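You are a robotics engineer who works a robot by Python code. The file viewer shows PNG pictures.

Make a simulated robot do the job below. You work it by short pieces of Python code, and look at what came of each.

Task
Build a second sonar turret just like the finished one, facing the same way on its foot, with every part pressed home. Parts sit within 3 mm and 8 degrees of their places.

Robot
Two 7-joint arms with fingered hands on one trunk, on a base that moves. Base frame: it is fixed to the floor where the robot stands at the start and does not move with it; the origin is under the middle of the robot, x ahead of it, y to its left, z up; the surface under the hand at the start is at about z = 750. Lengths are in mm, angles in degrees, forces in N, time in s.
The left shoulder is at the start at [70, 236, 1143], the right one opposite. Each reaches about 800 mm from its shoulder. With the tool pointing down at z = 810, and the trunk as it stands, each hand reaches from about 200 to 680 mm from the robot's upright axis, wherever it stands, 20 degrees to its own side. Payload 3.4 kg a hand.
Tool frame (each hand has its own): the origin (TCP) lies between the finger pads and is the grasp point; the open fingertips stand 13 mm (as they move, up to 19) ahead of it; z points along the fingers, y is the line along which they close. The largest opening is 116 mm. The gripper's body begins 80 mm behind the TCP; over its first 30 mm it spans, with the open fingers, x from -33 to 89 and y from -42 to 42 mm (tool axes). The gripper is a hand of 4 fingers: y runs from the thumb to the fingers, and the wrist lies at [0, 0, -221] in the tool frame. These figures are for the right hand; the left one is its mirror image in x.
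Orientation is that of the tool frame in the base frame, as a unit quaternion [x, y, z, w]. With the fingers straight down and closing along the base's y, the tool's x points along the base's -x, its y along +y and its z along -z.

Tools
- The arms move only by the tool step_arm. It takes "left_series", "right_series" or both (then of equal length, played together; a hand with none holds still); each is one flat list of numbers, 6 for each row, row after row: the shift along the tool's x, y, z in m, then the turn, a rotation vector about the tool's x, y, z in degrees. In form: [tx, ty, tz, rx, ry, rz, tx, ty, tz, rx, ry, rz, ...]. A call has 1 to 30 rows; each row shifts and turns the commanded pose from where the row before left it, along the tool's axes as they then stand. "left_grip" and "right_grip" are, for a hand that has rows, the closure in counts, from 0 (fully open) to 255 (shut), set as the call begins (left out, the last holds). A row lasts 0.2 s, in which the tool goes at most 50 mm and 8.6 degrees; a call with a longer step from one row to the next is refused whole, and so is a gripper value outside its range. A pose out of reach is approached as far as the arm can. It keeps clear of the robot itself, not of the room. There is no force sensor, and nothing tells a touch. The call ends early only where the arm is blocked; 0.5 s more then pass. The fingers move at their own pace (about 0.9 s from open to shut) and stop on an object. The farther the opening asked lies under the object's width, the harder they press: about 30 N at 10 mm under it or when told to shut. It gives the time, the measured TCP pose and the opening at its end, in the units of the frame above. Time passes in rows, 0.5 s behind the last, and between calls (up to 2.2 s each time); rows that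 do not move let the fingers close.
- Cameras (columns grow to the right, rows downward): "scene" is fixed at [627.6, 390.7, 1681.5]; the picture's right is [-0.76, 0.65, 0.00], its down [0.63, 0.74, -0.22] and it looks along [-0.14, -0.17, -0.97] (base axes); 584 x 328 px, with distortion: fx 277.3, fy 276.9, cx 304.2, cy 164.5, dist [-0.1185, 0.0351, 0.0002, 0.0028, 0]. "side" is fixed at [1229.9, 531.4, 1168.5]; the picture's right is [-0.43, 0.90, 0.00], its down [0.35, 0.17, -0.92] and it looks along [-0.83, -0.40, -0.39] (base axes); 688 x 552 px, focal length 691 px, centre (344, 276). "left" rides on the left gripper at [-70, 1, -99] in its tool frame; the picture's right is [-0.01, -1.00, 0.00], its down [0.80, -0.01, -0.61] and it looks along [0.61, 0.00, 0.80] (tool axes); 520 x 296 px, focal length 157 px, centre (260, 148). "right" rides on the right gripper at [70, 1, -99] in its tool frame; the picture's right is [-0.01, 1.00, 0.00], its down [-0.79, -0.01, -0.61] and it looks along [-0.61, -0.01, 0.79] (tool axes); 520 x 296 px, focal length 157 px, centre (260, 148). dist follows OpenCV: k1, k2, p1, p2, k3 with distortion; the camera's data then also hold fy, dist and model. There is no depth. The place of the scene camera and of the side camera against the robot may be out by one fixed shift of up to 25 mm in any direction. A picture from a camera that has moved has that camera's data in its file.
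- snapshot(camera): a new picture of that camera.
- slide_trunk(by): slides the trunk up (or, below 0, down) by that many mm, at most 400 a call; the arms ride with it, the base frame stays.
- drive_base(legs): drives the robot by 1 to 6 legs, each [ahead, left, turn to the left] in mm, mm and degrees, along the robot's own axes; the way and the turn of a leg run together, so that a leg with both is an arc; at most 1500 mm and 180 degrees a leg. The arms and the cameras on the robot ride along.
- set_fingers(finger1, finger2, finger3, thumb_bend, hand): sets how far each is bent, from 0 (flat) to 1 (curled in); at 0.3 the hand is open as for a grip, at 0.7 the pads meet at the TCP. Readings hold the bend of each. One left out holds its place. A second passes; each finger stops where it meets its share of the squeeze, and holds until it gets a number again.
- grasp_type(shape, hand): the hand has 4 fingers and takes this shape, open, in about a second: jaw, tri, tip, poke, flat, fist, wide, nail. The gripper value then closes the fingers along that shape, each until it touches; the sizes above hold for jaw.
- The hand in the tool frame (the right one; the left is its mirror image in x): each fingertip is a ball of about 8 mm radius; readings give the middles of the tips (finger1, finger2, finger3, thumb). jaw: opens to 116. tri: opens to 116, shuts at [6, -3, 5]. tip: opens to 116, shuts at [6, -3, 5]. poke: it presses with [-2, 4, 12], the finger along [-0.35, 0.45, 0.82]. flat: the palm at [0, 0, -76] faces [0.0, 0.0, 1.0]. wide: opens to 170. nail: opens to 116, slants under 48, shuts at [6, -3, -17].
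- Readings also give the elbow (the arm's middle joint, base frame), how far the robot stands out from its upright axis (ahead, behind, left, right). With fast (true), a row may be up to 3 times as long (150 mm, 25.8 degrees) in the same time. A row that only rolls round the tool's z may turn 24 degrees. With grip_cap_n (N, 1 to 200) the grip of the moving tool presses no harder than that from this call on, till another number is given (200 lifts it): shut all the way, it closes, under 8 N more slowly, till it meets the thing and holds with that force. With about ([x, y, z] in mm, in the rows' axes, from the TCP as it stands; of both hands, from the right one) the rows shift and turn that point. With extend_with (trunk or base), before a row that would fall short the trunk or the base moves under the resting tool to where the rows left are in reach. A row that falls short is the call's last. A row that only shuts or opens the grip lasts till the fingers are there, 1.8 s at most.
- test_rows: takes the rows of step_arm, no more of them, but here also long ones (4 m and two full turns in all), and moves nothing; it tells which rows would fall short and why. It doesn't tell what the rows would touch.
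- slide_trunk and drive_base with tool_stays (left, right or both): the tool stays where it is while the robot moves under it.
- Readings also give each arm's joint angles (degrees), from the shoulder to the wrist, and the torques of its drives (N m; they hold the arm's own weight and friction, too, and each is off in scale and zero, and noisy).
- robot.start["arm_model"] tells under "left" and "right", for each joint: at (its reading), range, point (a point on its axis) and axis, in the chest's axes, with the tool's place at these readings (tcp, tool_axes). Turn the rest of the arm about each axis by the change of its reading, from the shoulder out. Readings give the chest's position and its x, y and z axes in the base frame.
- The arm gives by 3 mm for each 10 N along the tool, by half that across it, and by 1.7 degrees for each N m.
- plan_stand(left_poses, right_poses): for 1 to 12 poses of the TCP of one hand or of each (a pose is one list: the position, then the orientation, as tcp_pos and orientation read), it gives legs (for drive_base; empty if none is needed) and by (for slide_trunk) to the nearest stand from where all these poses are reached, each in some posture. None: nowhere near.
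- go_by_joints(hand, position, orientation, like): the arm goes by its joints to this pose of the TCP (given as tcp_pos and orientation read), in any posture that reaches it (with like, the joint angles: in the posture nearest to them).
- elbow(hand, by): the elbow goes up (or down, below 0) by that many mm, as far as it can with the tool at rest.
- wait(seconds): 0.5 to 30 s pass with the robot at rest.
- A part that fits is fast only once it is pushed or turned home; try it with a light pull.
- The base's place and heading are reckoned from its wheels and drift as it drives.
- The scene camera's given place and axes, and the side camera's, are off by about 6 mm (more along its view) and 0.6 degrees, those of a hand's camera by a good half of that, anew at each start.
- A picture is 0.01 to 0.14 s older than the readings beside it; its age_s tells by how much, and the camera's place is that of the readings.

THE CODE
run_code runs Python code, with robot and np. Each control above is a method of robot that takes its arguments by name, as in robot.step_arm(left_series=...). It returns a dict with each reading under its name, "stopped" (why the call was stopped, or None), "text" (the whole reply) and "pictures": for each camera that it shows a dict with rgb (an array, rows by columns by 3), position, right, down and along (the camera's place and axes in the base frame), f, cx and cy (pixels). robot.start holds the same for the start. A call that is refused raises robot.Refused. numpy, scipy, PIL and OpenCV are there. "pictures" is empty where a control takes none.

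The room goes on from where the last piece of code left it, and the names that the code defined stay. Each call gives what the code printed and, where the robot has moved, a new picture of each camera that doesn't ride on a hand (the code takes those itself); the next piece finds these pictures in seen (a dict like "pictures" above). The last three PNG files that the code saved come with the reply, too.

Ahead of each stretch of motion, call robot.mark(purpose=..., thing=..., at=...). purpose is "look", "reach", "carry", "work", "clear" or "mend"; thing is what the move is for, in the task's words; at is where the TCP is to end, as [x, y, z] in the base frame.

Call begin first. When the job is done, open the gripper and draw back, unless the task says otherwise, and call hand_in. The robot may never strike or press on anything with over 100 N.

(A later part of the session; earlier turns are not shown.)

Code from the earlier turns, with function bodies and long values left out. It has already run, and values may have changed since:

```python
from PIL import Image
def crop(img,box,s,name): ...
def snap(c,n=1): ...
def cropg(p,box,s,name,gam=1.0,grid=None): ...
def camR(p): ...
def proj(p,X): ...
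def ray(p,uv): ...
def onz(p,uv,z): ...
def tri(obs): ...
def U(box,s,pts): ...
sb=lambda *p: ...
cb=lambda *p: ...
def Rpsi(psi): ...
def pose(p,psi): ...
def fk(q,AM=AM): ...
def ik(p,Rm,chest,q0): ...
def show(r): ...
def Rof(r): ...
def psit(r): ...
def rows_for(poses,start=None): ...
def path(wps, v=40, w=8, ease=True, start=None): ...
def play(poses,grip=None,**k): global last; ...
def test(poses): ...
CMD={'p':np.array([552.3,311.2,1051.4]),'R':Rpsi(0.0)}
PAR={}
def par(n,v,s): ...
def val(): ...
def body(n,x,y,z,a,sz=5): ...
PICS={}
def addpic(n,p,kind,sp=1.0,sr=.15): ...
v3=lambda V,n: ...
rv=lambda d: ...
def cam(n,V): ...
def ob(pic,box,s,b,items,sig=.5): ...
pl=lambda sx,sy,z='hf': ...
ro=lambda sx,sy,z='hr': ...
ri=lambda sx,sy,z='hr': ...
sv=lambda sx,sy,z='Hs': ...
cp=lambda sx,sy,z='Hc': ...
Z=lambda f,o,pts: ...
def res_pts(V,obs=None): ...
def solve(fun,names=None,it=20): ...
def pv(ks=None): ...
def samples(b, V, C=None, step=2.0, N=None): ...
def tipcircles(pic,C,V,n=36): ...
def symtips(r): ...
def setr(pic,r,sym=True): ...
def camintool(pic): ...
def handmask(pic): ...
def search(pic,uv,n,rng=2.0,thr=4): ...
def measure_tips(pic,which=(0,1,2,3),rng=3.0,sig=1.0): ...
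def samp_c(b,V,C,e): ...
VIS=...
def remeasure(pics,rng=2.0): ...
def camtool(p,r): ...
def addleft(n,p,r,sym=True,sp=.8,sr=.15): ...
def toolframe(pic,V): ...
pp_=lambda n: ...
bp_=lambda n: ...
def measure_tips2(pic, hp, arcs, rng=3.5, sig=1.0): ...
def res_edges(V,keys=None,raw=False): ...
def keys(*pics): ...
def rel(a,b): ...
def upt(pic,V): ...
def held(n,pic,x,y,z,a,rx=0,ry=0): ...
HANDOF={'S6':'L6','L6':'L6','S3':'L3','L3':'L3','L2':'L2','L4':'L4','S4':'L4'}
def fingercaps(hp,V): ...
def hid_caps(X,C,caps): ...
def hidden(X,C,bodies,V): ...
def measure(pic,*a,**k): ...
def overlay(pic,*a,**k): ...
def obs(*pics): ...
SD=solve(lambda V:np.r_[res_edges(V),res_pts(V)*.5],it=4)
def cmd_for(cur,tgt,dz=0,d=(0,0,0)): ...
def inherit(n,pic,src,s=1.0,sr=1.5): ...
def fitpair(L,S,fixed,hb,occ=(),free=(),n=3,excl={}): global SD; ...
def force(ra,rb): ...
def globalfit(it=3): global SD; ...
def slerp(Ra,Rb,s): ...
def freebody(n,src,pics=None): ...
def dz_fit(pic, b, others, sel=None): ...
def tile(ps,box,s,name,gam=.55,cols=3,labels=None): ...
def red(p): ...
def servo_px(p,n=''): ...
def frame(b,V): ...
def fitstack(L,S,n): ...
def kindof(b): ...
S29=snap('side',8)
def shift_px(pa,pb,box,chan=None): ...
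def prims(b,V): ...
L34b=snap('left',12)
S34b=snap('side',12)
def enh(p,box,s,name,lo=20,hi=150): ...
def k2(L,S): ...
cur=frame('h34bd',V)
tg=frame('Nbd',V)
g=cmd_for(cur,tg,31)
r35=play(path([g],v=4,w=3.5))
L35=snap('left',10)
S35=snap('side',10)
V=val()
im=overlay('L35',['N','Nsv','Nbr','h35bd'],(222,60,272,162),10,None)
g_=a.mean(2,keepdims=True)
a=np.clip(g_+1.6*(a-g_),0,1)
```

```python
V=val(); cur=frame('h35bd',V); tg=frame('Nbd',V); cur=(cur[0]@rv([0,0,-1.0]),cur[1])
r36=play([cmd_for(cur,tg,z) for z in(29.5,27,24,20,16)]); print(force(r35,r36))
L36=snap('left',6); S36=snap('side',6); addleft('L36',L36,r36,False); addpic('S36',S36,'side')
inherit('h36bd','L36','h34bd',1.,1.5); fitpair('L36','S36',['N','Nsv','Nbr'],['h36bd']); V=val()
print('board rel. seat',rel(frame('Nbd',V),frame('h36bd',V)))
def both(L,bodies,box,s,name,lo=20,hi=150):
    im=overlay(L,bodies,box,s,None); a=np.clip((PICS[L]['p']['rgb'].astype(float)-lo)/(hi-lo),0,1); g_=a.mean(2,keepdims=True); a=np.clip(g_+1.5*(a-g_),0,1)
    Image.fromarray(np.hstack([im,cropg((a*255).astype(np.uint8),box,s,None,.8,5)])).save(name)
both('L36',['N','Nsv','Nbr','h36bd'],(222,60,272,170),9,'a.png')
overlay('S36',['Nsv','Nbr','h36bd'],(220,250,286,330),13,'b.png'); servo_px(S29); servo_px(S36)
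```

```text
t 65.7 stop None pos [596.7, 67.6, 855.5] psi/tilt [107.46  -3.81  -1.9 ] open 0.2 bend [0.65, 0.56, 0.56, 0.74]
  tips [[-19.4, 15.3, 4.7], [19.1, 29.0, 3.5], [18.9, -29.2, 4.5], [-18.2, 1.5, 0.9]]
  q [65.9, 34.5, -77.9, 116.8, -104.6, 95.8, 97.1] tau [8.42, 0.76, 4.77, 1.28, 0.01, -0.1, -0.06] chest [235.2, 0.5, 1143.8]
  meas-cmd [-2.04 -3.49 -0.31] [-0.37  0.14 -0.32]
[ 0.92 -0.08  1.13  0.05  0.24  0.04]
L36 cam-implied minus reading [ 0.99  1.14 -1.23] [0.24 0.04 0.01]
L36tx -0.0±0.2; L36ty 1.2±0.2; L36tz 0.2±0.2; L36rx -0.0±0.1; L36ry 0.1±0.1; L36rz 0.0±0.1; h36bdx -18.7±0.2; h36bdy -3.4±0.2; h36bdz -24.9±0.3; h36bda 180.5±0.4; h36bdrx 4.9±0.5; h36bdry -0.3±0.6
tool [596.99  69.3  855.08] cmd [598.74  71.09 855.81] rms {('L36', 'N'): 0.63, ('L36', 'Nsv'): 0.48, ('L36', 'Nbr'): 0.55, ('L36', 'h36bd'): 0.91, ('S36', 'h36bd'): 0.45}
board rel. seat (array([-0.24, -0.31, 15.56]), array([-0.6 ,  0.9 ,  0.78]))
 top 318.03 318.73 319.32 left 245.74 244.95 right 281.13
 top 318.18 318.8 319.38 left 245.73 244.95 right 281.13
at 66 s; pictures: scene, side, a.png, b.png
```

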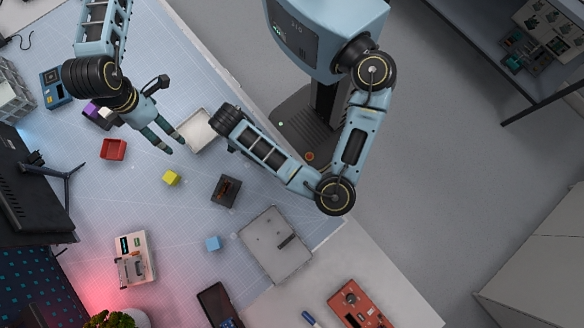

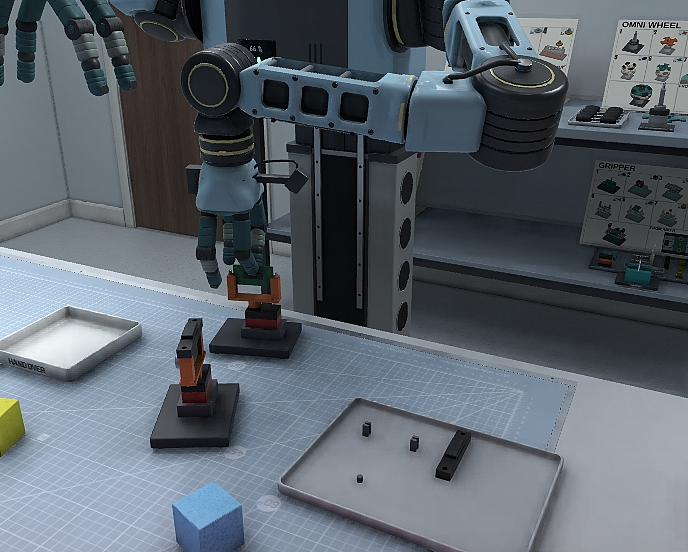

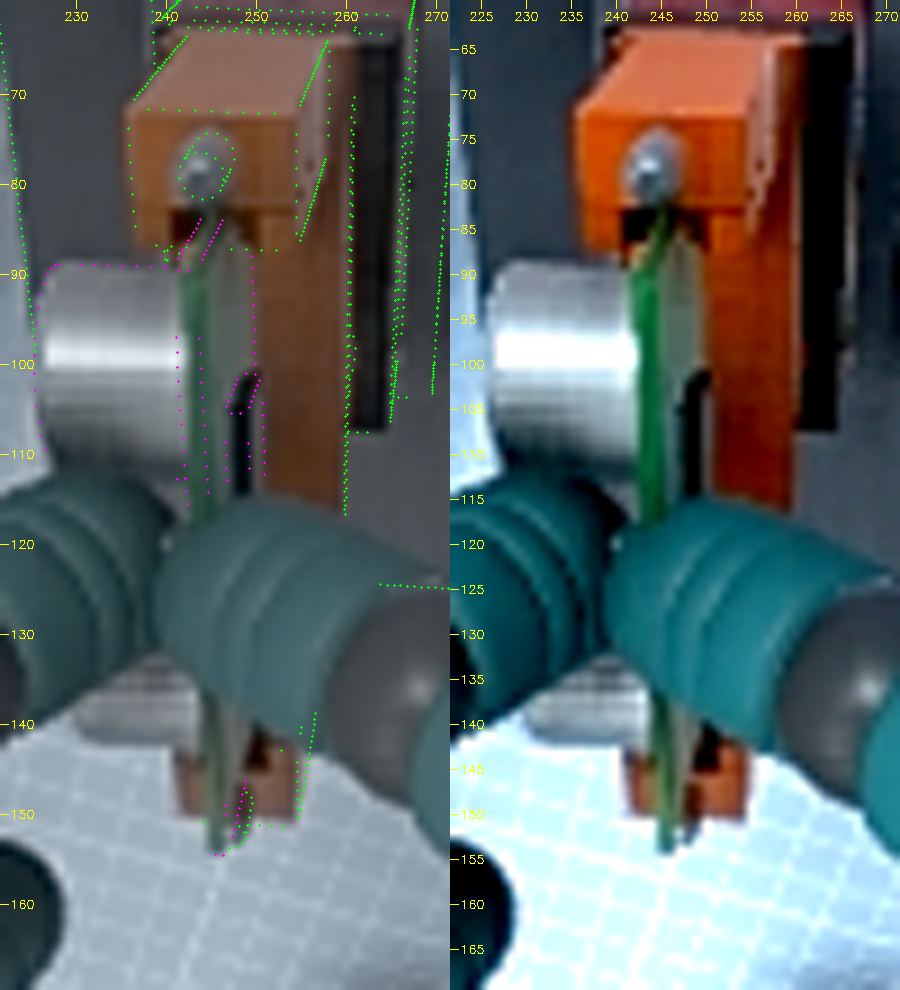

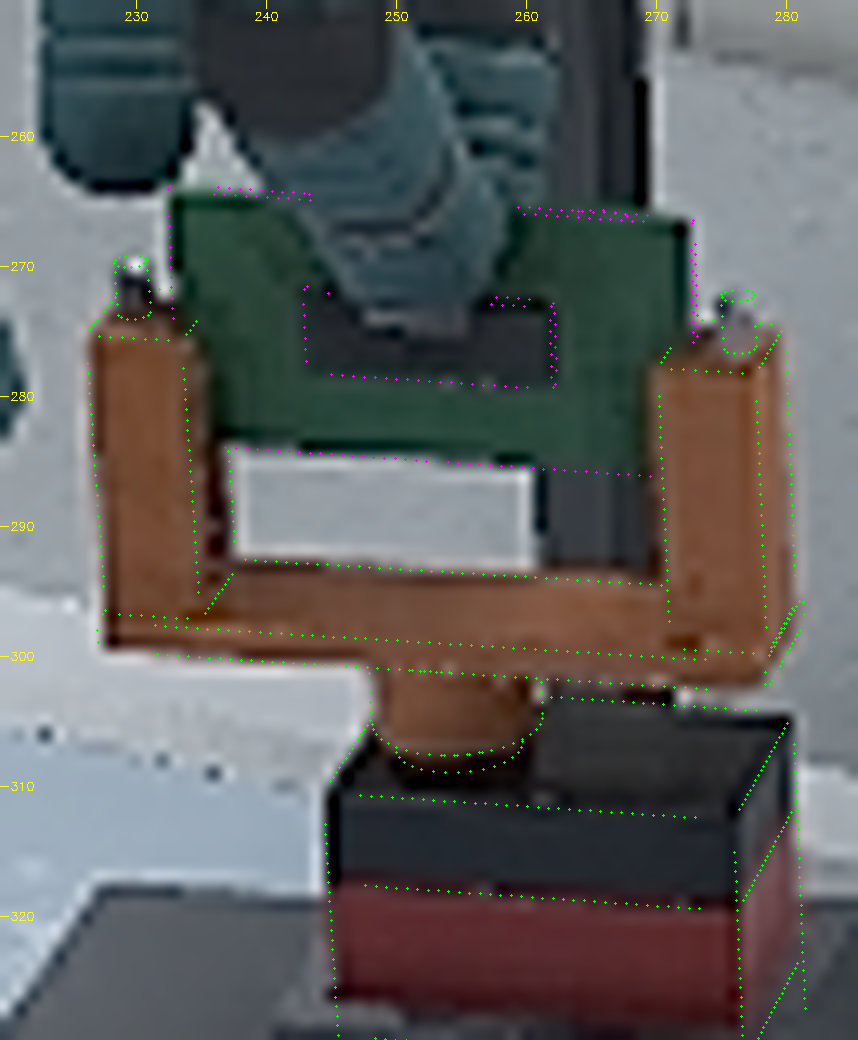

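```python
p0=CMD['p'].copy(); Rc=CMD['R'].copy()
robot.mark(purpose="work",thing="press the sensor board home",at=[597,69.3,839.5])
r37=play([(p0+[0,0,-4],Rc),(p0+[0,0,-9],Rc),(p0+[0,0,-13],Rc),(p0+[0,0,-16],Rc),(p0+[.1,.25,-19.5],Rc),(p0+[.25,.55,-23],Rc)]); print(force(r35,r37))
L37=snap('left',6); S37=snap('side',6); addleft('L37',L37,r37,False); addpic('S37',S37,'side')
inherit('h37bd','L37','h36bd',2.5,2); fitpair('L37','S37',['N','Nsv','Nbr'],['h37bd']); V=val()
print('board rel. seat',rel(frame('Nbd',V),frame('h37bd',V)))
both('L37',['N','Nsv','Nbr','h37bd'],(222,60,272,170),9,'a.png')
overlay('S37',['Nsv','Nbr','Nbd'],(220,250,286,330),13,'b.png'); servo_px(S29); servo_px(S37)
```

```text
t 67.4 stop None pos [596.0, 68.6, 838.1] psi/tilt [107.5   -4.04  -1.44] open 0.2 bend [0.66, 0.56, 0.56, 0.78]
  tips [[-19.3, 14.0, 3.9], [19.1, 29.0, 3.5], [18.9, -29.2, 4.5], [-18.4, -0.4, 0.0]]
  q [64.5, 34.1, -79.4, 115.2, -106.5, 94.3, 96.2] tau [5.23, 2.45, 0.66, -0.6, -0.97, 0.31, -0.12] chest [232.4, 0.4, 1142.2]
  meas-cmd [-2.99 -3.04  5.29] [ 0.09  0.38 -0.27]
[-0.05 -1.24 15.07 -0.22  0.71  0.11]
L37 cam-implied minus reading [-1.05 -0.05 -1.81] [ 0.01  0.18 -0.02]
L37tx -0.1±0.2; L37ty 0.8±0.2; L37tz -0.9±0.2; L37rx -0.4±0.1; L37ry -0.2±0.1; L37rz -0.2±0.1; h37bdx -21.0±0.4; h37bdy -2.8±0.6; h37bdz -24.7±0.6; h37bda 182.0±0.7; h37bdrx 6.1±1.5; h37bdry 0.5±1.1
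tool [595.39  68.72 836.77] cmd [598.99  71.64 832.81] rms {('L37', 'N'): 0.45, ('L37', 'Nsv'): 0.57, ('L37', 'Nbr'): 1.08, ('L37', 'h37bd'): 1.01, ('S37', 'h37bd'): 0.62}
board rel. seat (array([ 1.99,  0.79, -2.54]), array([-1.78,  0.03,  2.07]))
 top 318.03 318.73 319.32 left 245.74 244.95 right 281.13
 top 319.21 319.77 320.43 left 245.29 244.24 right 280.96
at 68 s; pictures: scene, side, a.png, b.png
```

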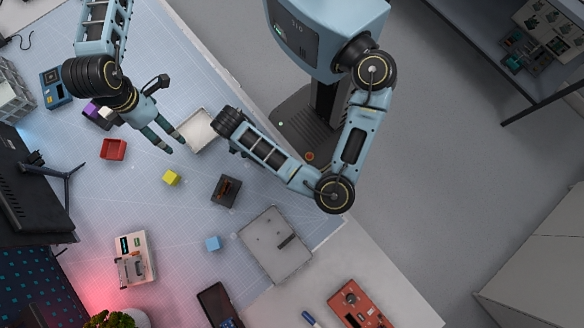

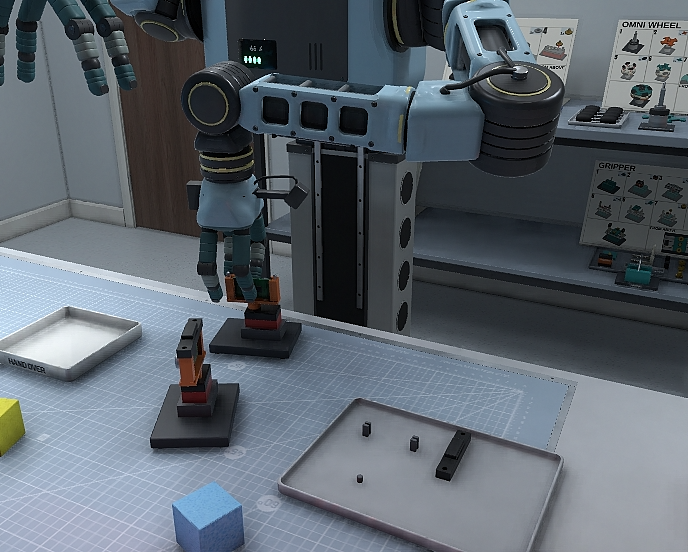

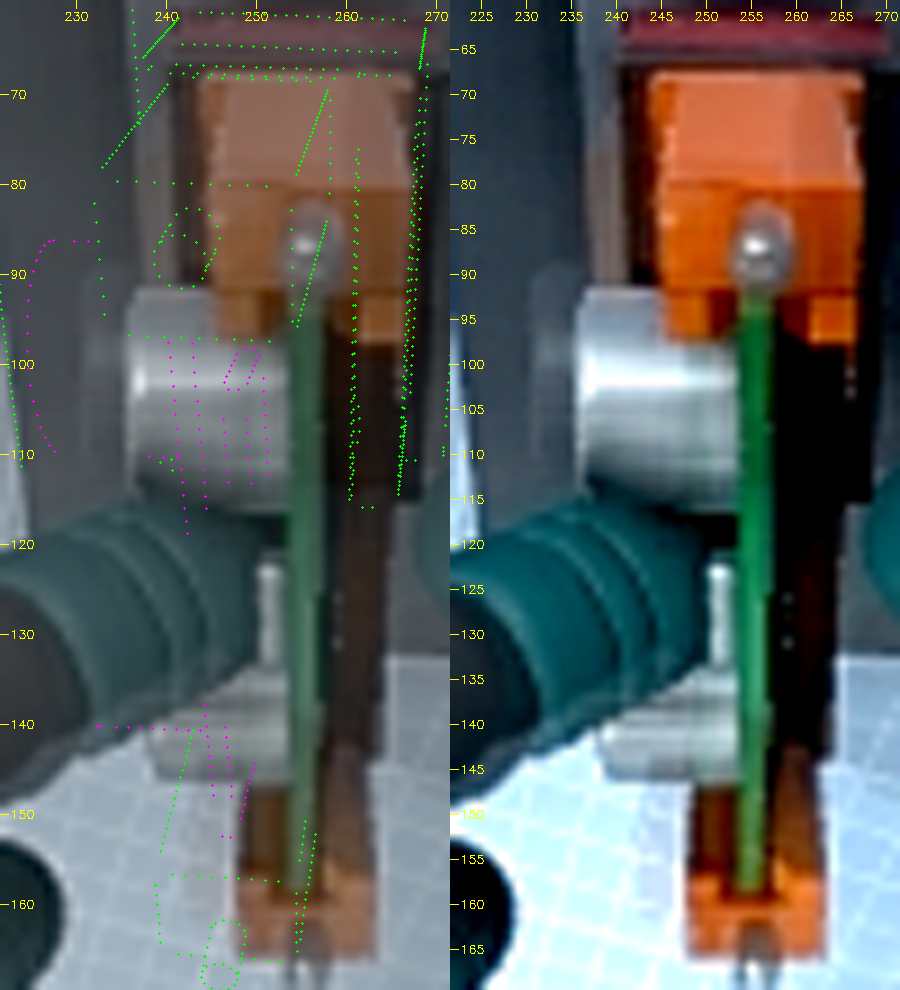

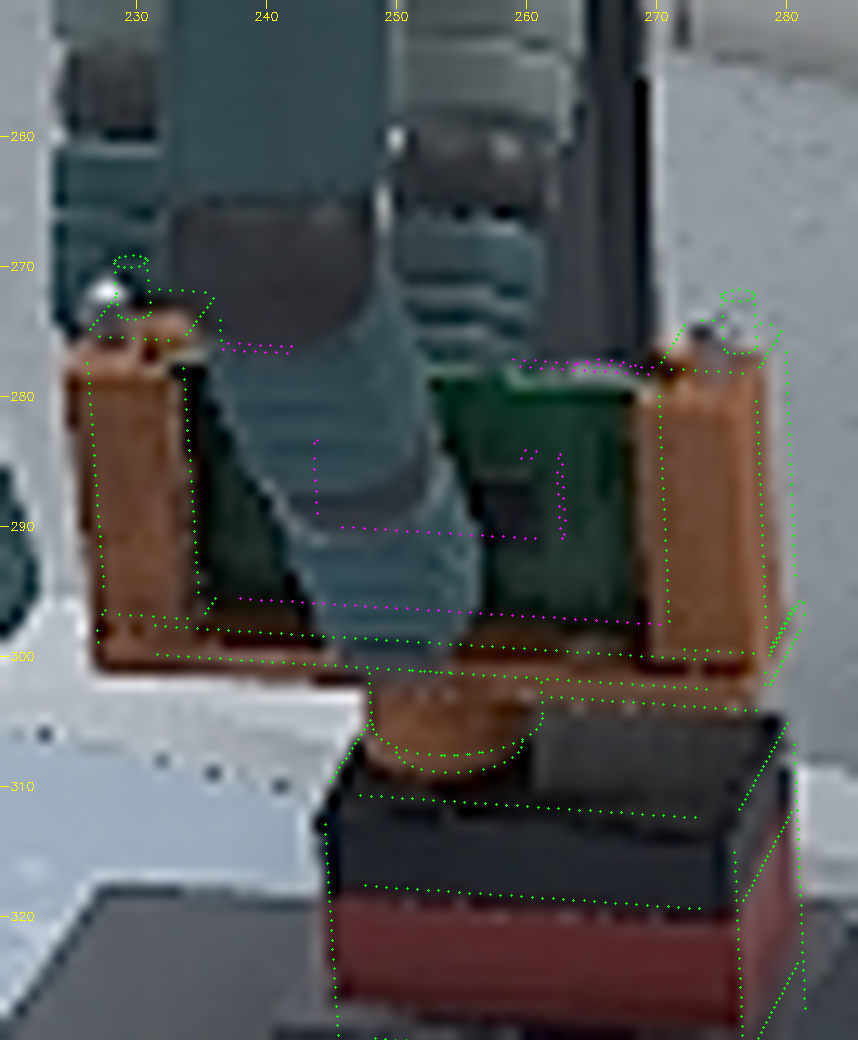

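```python
print(r37['text'])
r38=robot.wait(seconds=.5); last=r38; show(r38); print(force(r35,r38))
L38=snap('left',6); S38=snap('side',6); addleft('L38',L38,r38,False); addpic('S38',S38,'side'); servo_px(S38)
cropg(L38,(170,30,350,210),6,'a.png',.7,10); overlay('S38',['N','Nsv','Nbr'],(195,230,310,365),8,'b.png');
```

```text
time: 67.4
left_tcp_pos: [596.0, 68.6, 838.1]
left_orientation: [0.806, -0.591, -0.021, 0.031]
left_opening: 0.2
left_shape: fingers
left_bend: [0.66, 0.56, 0.56, 0.78]
left_fingertips: [[-19.3, 14.0, 3.9], [19.1, 29.0, 3.5], [18.9, -29.2, 4.5], [-18.4, -0.4, 0.0]]
left_joint angles: [64.5, 34.1, -79.4, 115.2, -106.5, 94.3, 96.2]
left_joint torques: [5.23, 2.45, 0.66, -0.6, -0.97, 0.31, -0.12]
left_elbow: [523.0, 364.0, 1048.6]
right_tcp_pos: [739.7, -19.8, 1088.9]
right_orientation: [0.001, 1.0, 0.0, -0.001]
right_opening: 115.7
right_shape: jaw
right_bend: [0.3, 0.3, 0.3, 0.3]
right_fingertips: [[18.9, 65.7, 5.2], [-18.6, 66.2, 5.0], [-18.9, -65.5, 5.2], [19.6, -65.5, 5.3]]
right_joint angles: [123.2, 7.3, -109.7, 65.3, -54.4, 91.8, 142.7]
right_joint torques: [11.96, 0.3, 4.43, -3.98, 0.06, 0.16, -0.02]
right_elbow: [537.2, -245.6, 1288.0]
left joints allow a turn about the tool's z of: [270.0, -80.0]
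trunk travel left (down, up): [-650.0, 290.0]
robot x, y, heading: [227.9, -1.5, 0.1]
stands out: [559.0, 263.0, 430.0, 318.0]
chest position: [232.4, 0.4, 1142.2]
chest axes: [[1.0, -0.003, -0.0013], [0.003, 1.0, 0.0002], [0.0013, -0.0002, 1.0]]
t 68.3 stop None pos [595.6, 67.9, 836.1] psi/tilt [107.68  -3.98  -1.77] open 3.4 bend [0.7, 0.56, 0.56, 0.7]
  tips [[-18.5, 10.1, 0.8], [19.1, 29.0, 3.5], [18.9, -29.2, 4.5], [-18.9, -7.8, 5.3]]
  q [64.3, 34.2, -79.5, 115.2, -106.7, 94.0, 96.2] tau [6.5, 2.27, 2.51, 0.11, -0.93, -0.06, -0.18] chest [232.9, 0.6, 1142.0]
[ 0.55 -2.63 10.38  0.45  0.95  0.11]
L38 cam-implied minus reading [ 0.94  0.92 -0.99] [ 0.24  0.2  -0.1 ]
 top 318.33 318.93 319.53 left 246.01 244.95 right 281.38
at 69 s; pictures: scene, side, a.png, b.png
```

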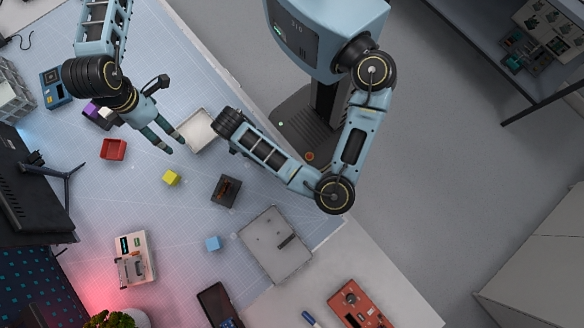

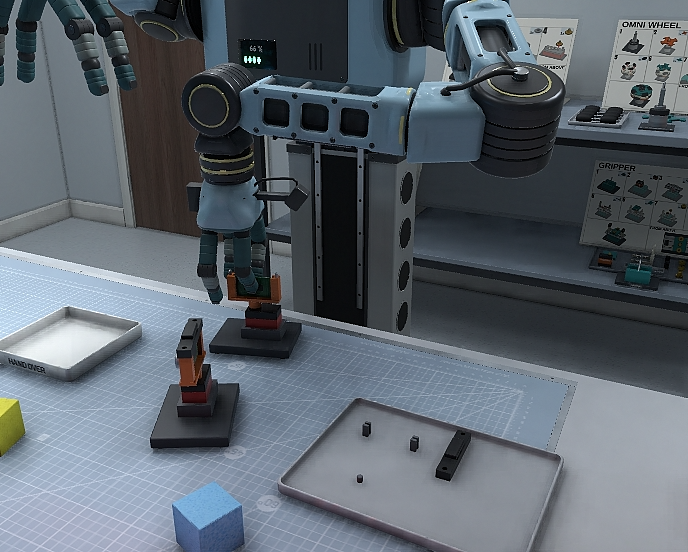

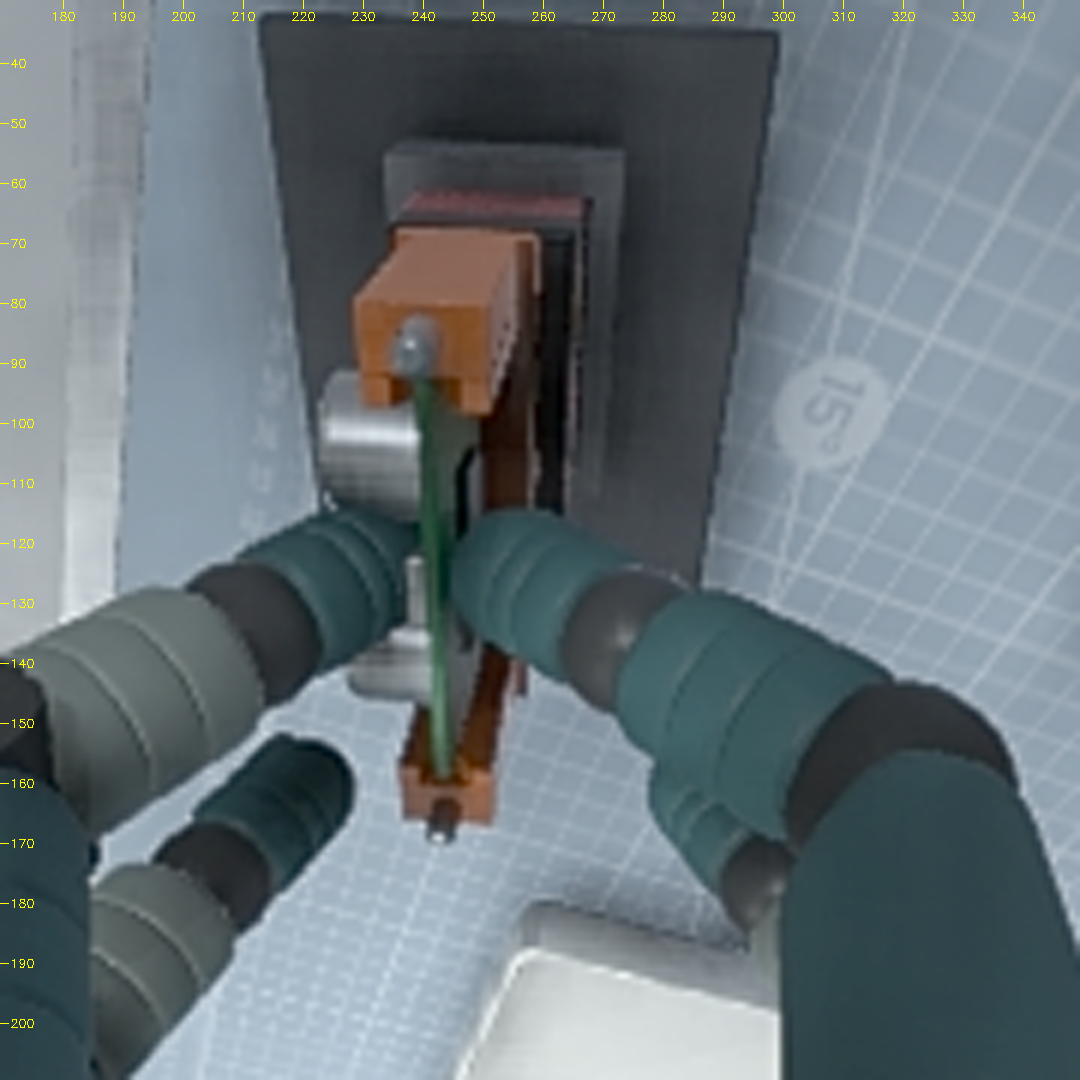

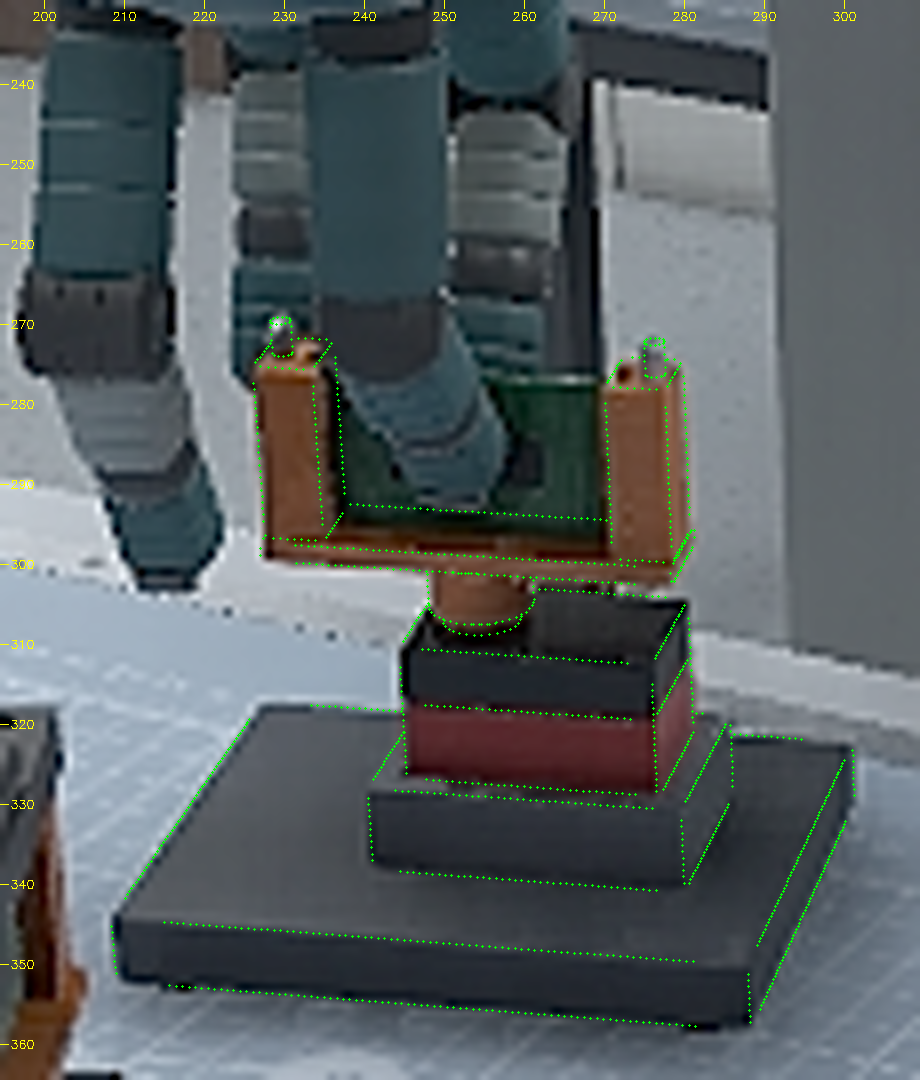

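```python
p0=CMD['p'].copy(); Rc=CMD['R'].copy()
r39=play([(p0+[0,0,-2.5],Rc),(p0+[0,0,-5],Rc)]); print(force(r35,r39)); L39=snap('left',4); S39=snap('side',6); addpic('S39',S39,'side'); servo_px(S39)
robot.mark(purpose="work",thing="light pull on the sensor board",at=[596.5,69,838])
r40=play([(p0+[-.1,-.2,0],Rc),(p0+[-.2,-.4,3.5],Rc),(p0+[-.25,-.55,6],Rc)]); print(force(r35,r40)); L40=snap('left',4); S40=snap('side',6); addpic('S40',S40,'side'); servo_px(S40)
tile([S38,S39,S40],(222,262,288,335),6,'a.png',labels=['38','39','40']); tile([L38,L39,L40],(215,55,280,175),6,'b.png',.8)
```

```text
t 69.6 stop None pos [594.5, 67.4, 833.2] psi/tilt [107.6   -4.17  -1.63] open 12.8 bend [0.71, 0.56, 0.56, 0.66]
  tips [[-19.4, 8.7, 1.2], [19.1, 29.0, 3.5], [18.9, -29.2, 4.5], [-19.4, -18.0, 7.3]]
  q [64.0, 34.0, -79.9, 114.9, -107.2, 93.7, 96.1] tau [6.65, 3.2, 2.54, -0.72, -1.85, -0.07, -0.17] chest [232.2, 0.6, 1141.9]
  meas-cmd [-4.49 -4.24  5.39] [-0.09  0.52 -0.17]
[-1.18 -3.94 12.87  0.57  1.43  0.08]
 top 319.03 319.75 320.15 left 245.49 244.38 right 281.12
t 70.6 stop None pos [597.5, 69.7, 837.2] psi/tilt [107.52  -3.8   -1.9 ] open 0.3 bend [0.63, 0.56, 0.56, 0.8]
  tips [[-19.0, 18.7, 5.4], [19.1, 29.0, 3.5], [18.9, -29.2, 4.5], [-18.4, 4.9, -1.9]]
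  q [64.3, 34.5, -79.4, 115.8, -106.9, 94.0, 96.3] tau [9.06, -0.54, 5.1, 1.27, 0.39, 0.08, -0.05] chest [233.3, 1.9, 1142.8]
  meas-cmd [-1.24 -1.39 -1.61] [-0.37  0.14 -0.25]
[-1.07  4.63 -1.49 -1.11 -0.57  0.13]
 top 316.68 317.3 318.14 left 246.05 245.22 right 281.93
at 71 s; pictures: scene, side, a.png, b.png
```

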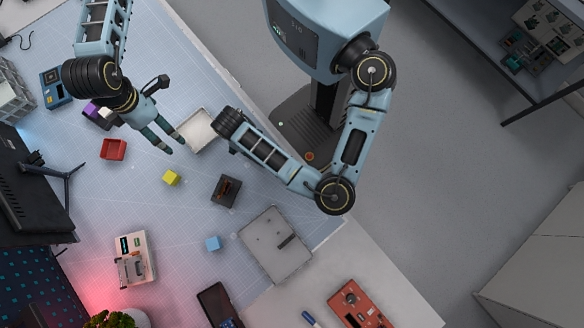

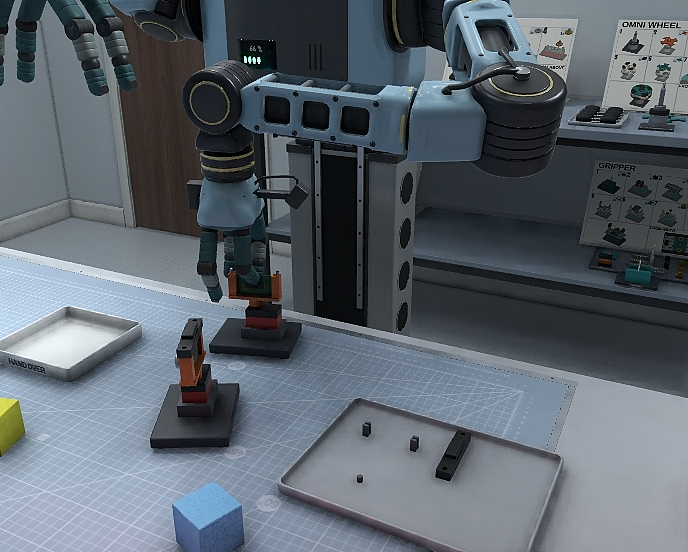

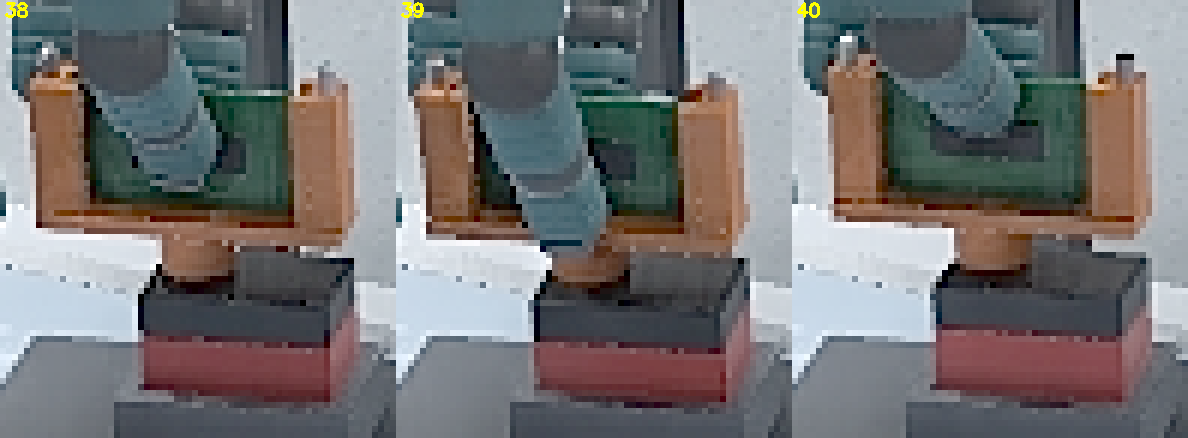

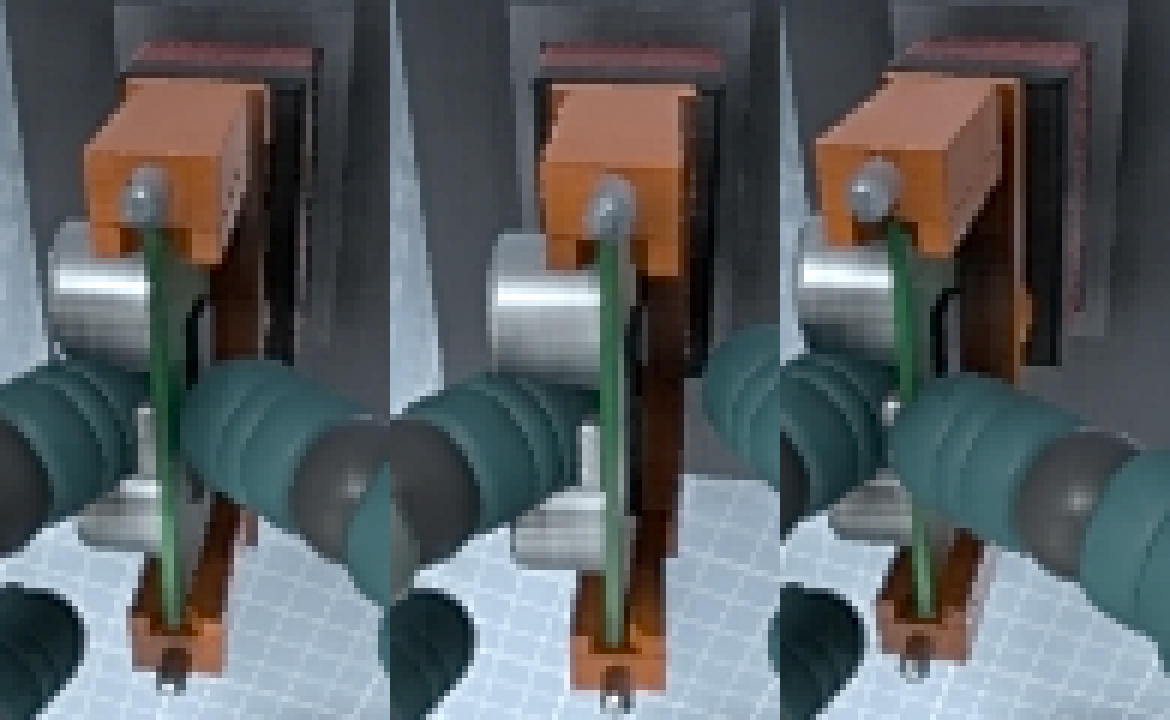

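```python
robot.mark(purpose="clear",thing="sensor board",at=[594,69,880])
p0=CMD['p'].copy(); Rc=CMD['R'].copy()
r41=play([(p0+[0,0,-2.2],Rc),(p0+[0,0,-2.2],Rc)],grip=160,grip_cap_n=200)
r42=play(path([(p0+[-3,-1,14],Rc),(p0+[-5,0,44],Rpsi(107.2))],v=[14,20]))
L42=snap('left',10); S42=snap('side',10); addleft('L42',L42,r42); addpic('S42',S42,'side'); servo_px(S29); servo_px(S42)
HANDOF['L42']='L42';HANDOF['S42']='L42'; VIS['L42']=['N','Nsv','Nbr','Nbd']; VIS['S42']=['N','Nsv','Nbr','Nbd']
for i in range(2): remeasure(['L42'],3.0 if i<1 else 2.0); solve(lambda V:res_edges(V,keys('L42')),pp_('L42'),6)
both('L42',['N','Nsv','Nbr','Nbd'],(228,50,282,150),11,'a.png'); overlay('S42',['N','Nsv','Nbr','Nbd'],(205,255,305,362),10,'b.png');
```

```text
t 71.6 stop None pos [598.5, 69.5, 835.8] psi/tilt [107.52  -3.9   -1.83] open 47.5 bend [0.54, 0.5, 0.5, 0.56]
  tips [[-18.9, 32.0, 3.8], [18.8, 36.7, 4.1], [19.1, -37.3, 5.8], [-17.4, -25.1, 3.3]]
  q [64.2, 34.5, -79.4, 115.7, -107.0, 93.9, 96.2] tau [8.25, -0.11, 4.81, 1.31, 0.01, 0.08, -0.02] chest [233.8, 2.1, 1142.9]
  meas-cmd [-0.24 -1.59 -0.81] [-0.3   0.23 -0.26]
t 73.2 stop None pos [591.1, 68.5, 882.2] psi/tilt [106.93  -0.23  -0.12] open 44.1 bend [0.55, 0.55, 0.55, 0.55]
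  tips [[-19.0, 29.6, 5.3], [19.6, 30.3, 4.7], [19.6, -29.6, 5.3], [-19.2, -30.1, 3.6]]
  q [68.6, 33.9, -76.8, 121.1, -104.7, 99.6, 101.0] tau [9.05, -0.21, 5.03, 0.68, 0.12, 0.16, -0.08] chest [233.1, 1.9, 1142.8]
  meas-cmd [-2.64 -2.59 -0.61] [-0.12  0.23 -0.27]
L42 cam-implied minus reading [ 1.    0.52 -1.39] [0.09 0.08 0.05]
 top 318.03 318.73 319.32 left 245.74 244.95 right 281.13
 top 318.28 318.91 319.52 left 245.69 244.94 right 281.17
at 73 s; pictures: scene, side, a.png, b.png
```

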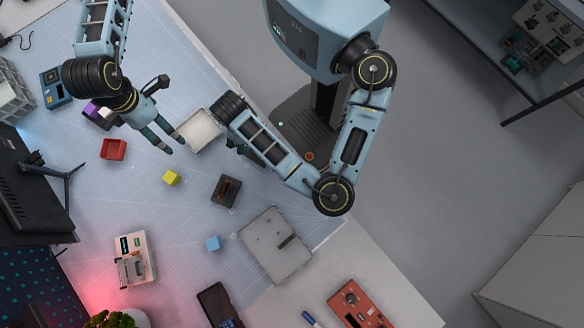

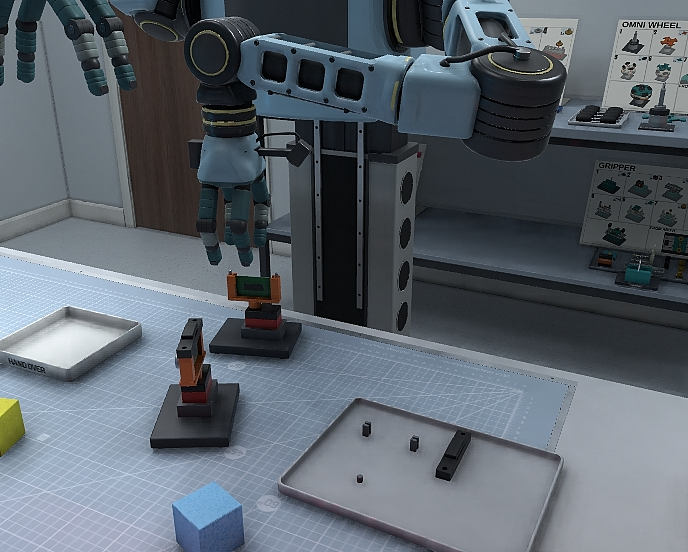

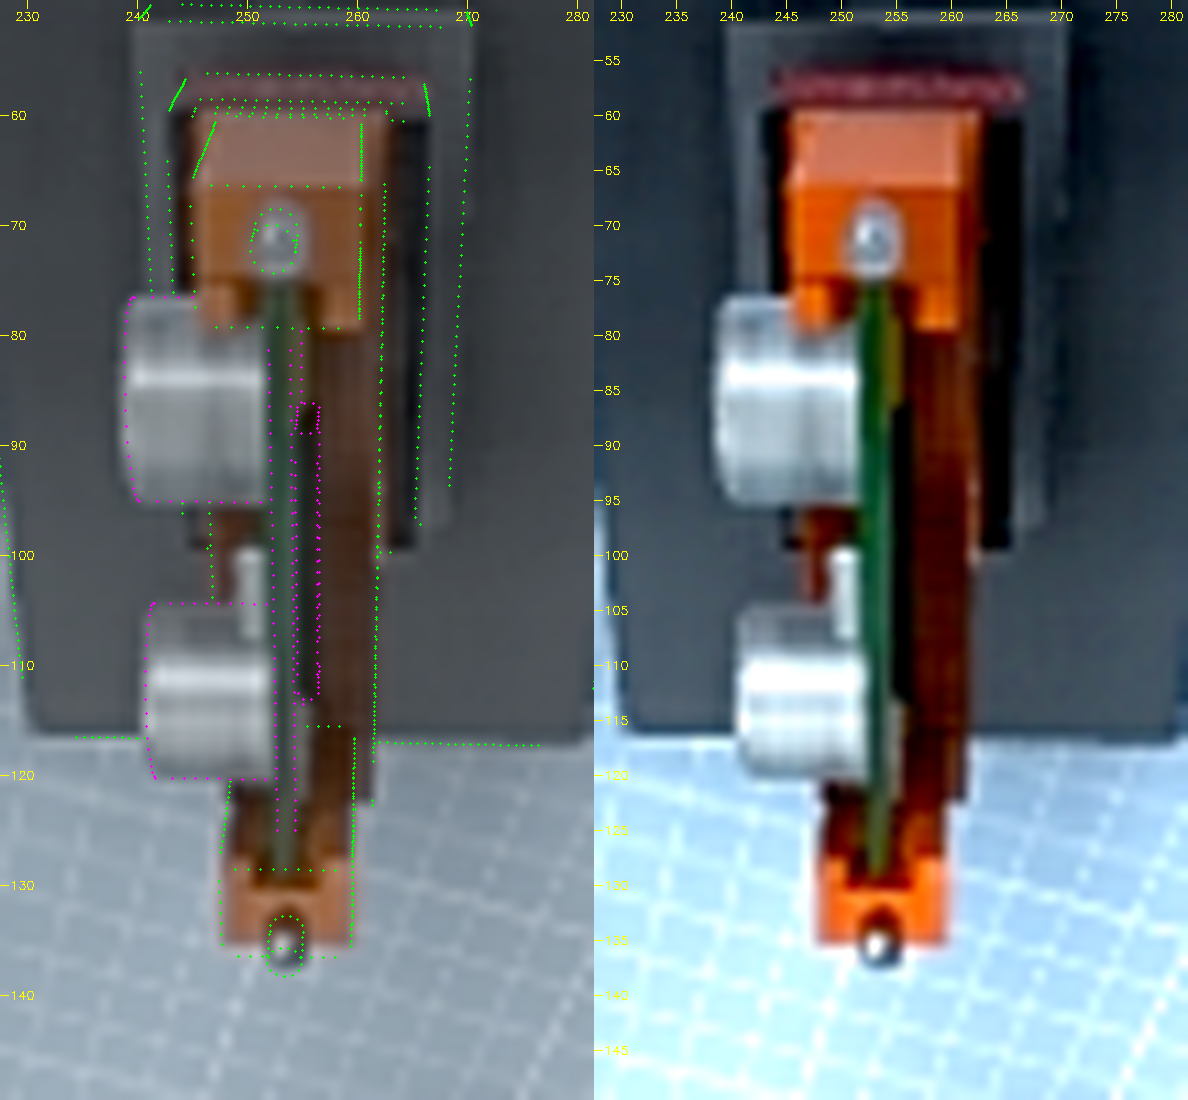

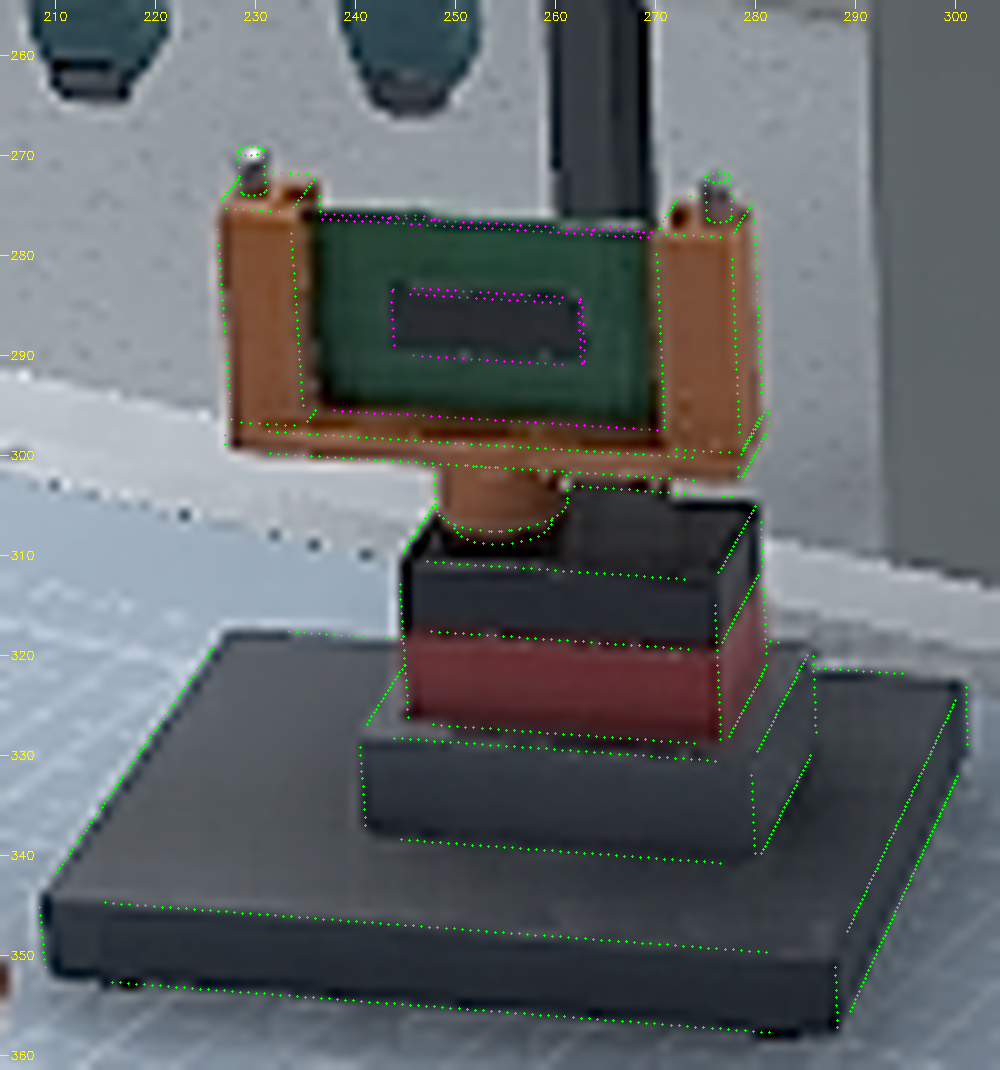

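```python
_frame4=frame
def frame(b,V):
    if b[0]=='3': return rv([0,0,V[b+'a']]),v3(V,b)+[0,0,V['ztray']]
    return _frame4(b,V)
body('3cp',PAR['2cpx'][0]-4,PAR['2cpy'][0],0,1.3,1e-4)
for i in range(3): measure('S42',['3cp'],(),3.0 if i<2 else 2); SD.update(solve(lambda V:res_edges(V,[('S42','3cp')]),bp_('3cp'),6))
pv(bp_('3cp')); V=val(); Rb,tb_=frame('3cp',V)
overlay('S42',['3cp'],(400,405,500,495),9,'c.png')
robot.mark(purpose="reach",thing="cap",at=[float(tb_[0]),float(tb_[1]),767.])
h=tb_+[0,0,40]+np.array([1.0,1.9,1.3]); Rg=Rpsi(180+V['3cpa']+.3); p0=CMD['p']
pp=path([(p0+[12,40,-2],Rpsi(114)),(h+[-12,-34,30],Rpsi(174)),(h+[-1,-4,12],Rg),(h,Rg)],v=[30,44,28,14],w=8.5)
r43=play(pp,grip=184)
L43=snap('left',6); S43=snap('side',4); addleft('L43',L43,r43); addpic('S43',S43,'side'); HANDOF.update(L43='L43',S43='L43')
VIS['L43']=['3cp']; VIS['S43']=['3cp']
for i in range(3):
    remeasure(['L43','S43'],3.0 if i<2 else 2); SD.update(solve(lambda V:res_edges(V,keys('L43','S43')+[('S42','3cp')]),pp_('L43')+bp_('3cp'),6))
V=val(); print('tool',toolframe('L43',V)[1],'cmd',CMD['p'],rel(frame('3cp',V),upt('L43',V)))
overlay('L43',['3cp'],(190,60,320,180),8,'a.png'); overlay('S43',['3cp'],(400,390,500,495),9,'b.png');
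```

```text
3cpx 706.8±0.1; 3cpy 380.8±0.1; 3cpz 0.0±0.0; 3cpa 0.4±0.2; 3cprx 0.0±0.0; 3cpry 0.0±0.0
t 76.0 stop None pos [707.6, 380.7, 794.8] psi/tilt [-179.66    0.     -0.23] open 30.7 bend [0.59, 0.59, 0.59, 0.6]
  tips [[-19.8, 23.7, 5.3], [17.8, 24.4, 5.3], [19.1, -23.7, 5.6], [-19.6, -24.3, 4.9]]
  q [58.0, 66.2, -71.1, 91.1, -102.7, 79.5, 114.4] tau [8.3, 5.13, 5.11, 0.69, -0.07, -0.04, -0.04] chest [233.1, 1.7, 1143.1]
  meas-cmd [-0.16 -1.95 -0.72] [-0.23 -0.   -0.37]
L43 cam-implied minus reading [ 0.98 -0.77 -0.12] [0.2  0.18 0.05]
tool [707.9  380.79 794.42] cmd [707.76 382.65 795.52] (array([ 1.11,  0.02, 40.2 ]), array([-0.1 ,  0.17, -0.  ]))
at 76 s; pictures: scene, side, c.png, a.png, b.png
```

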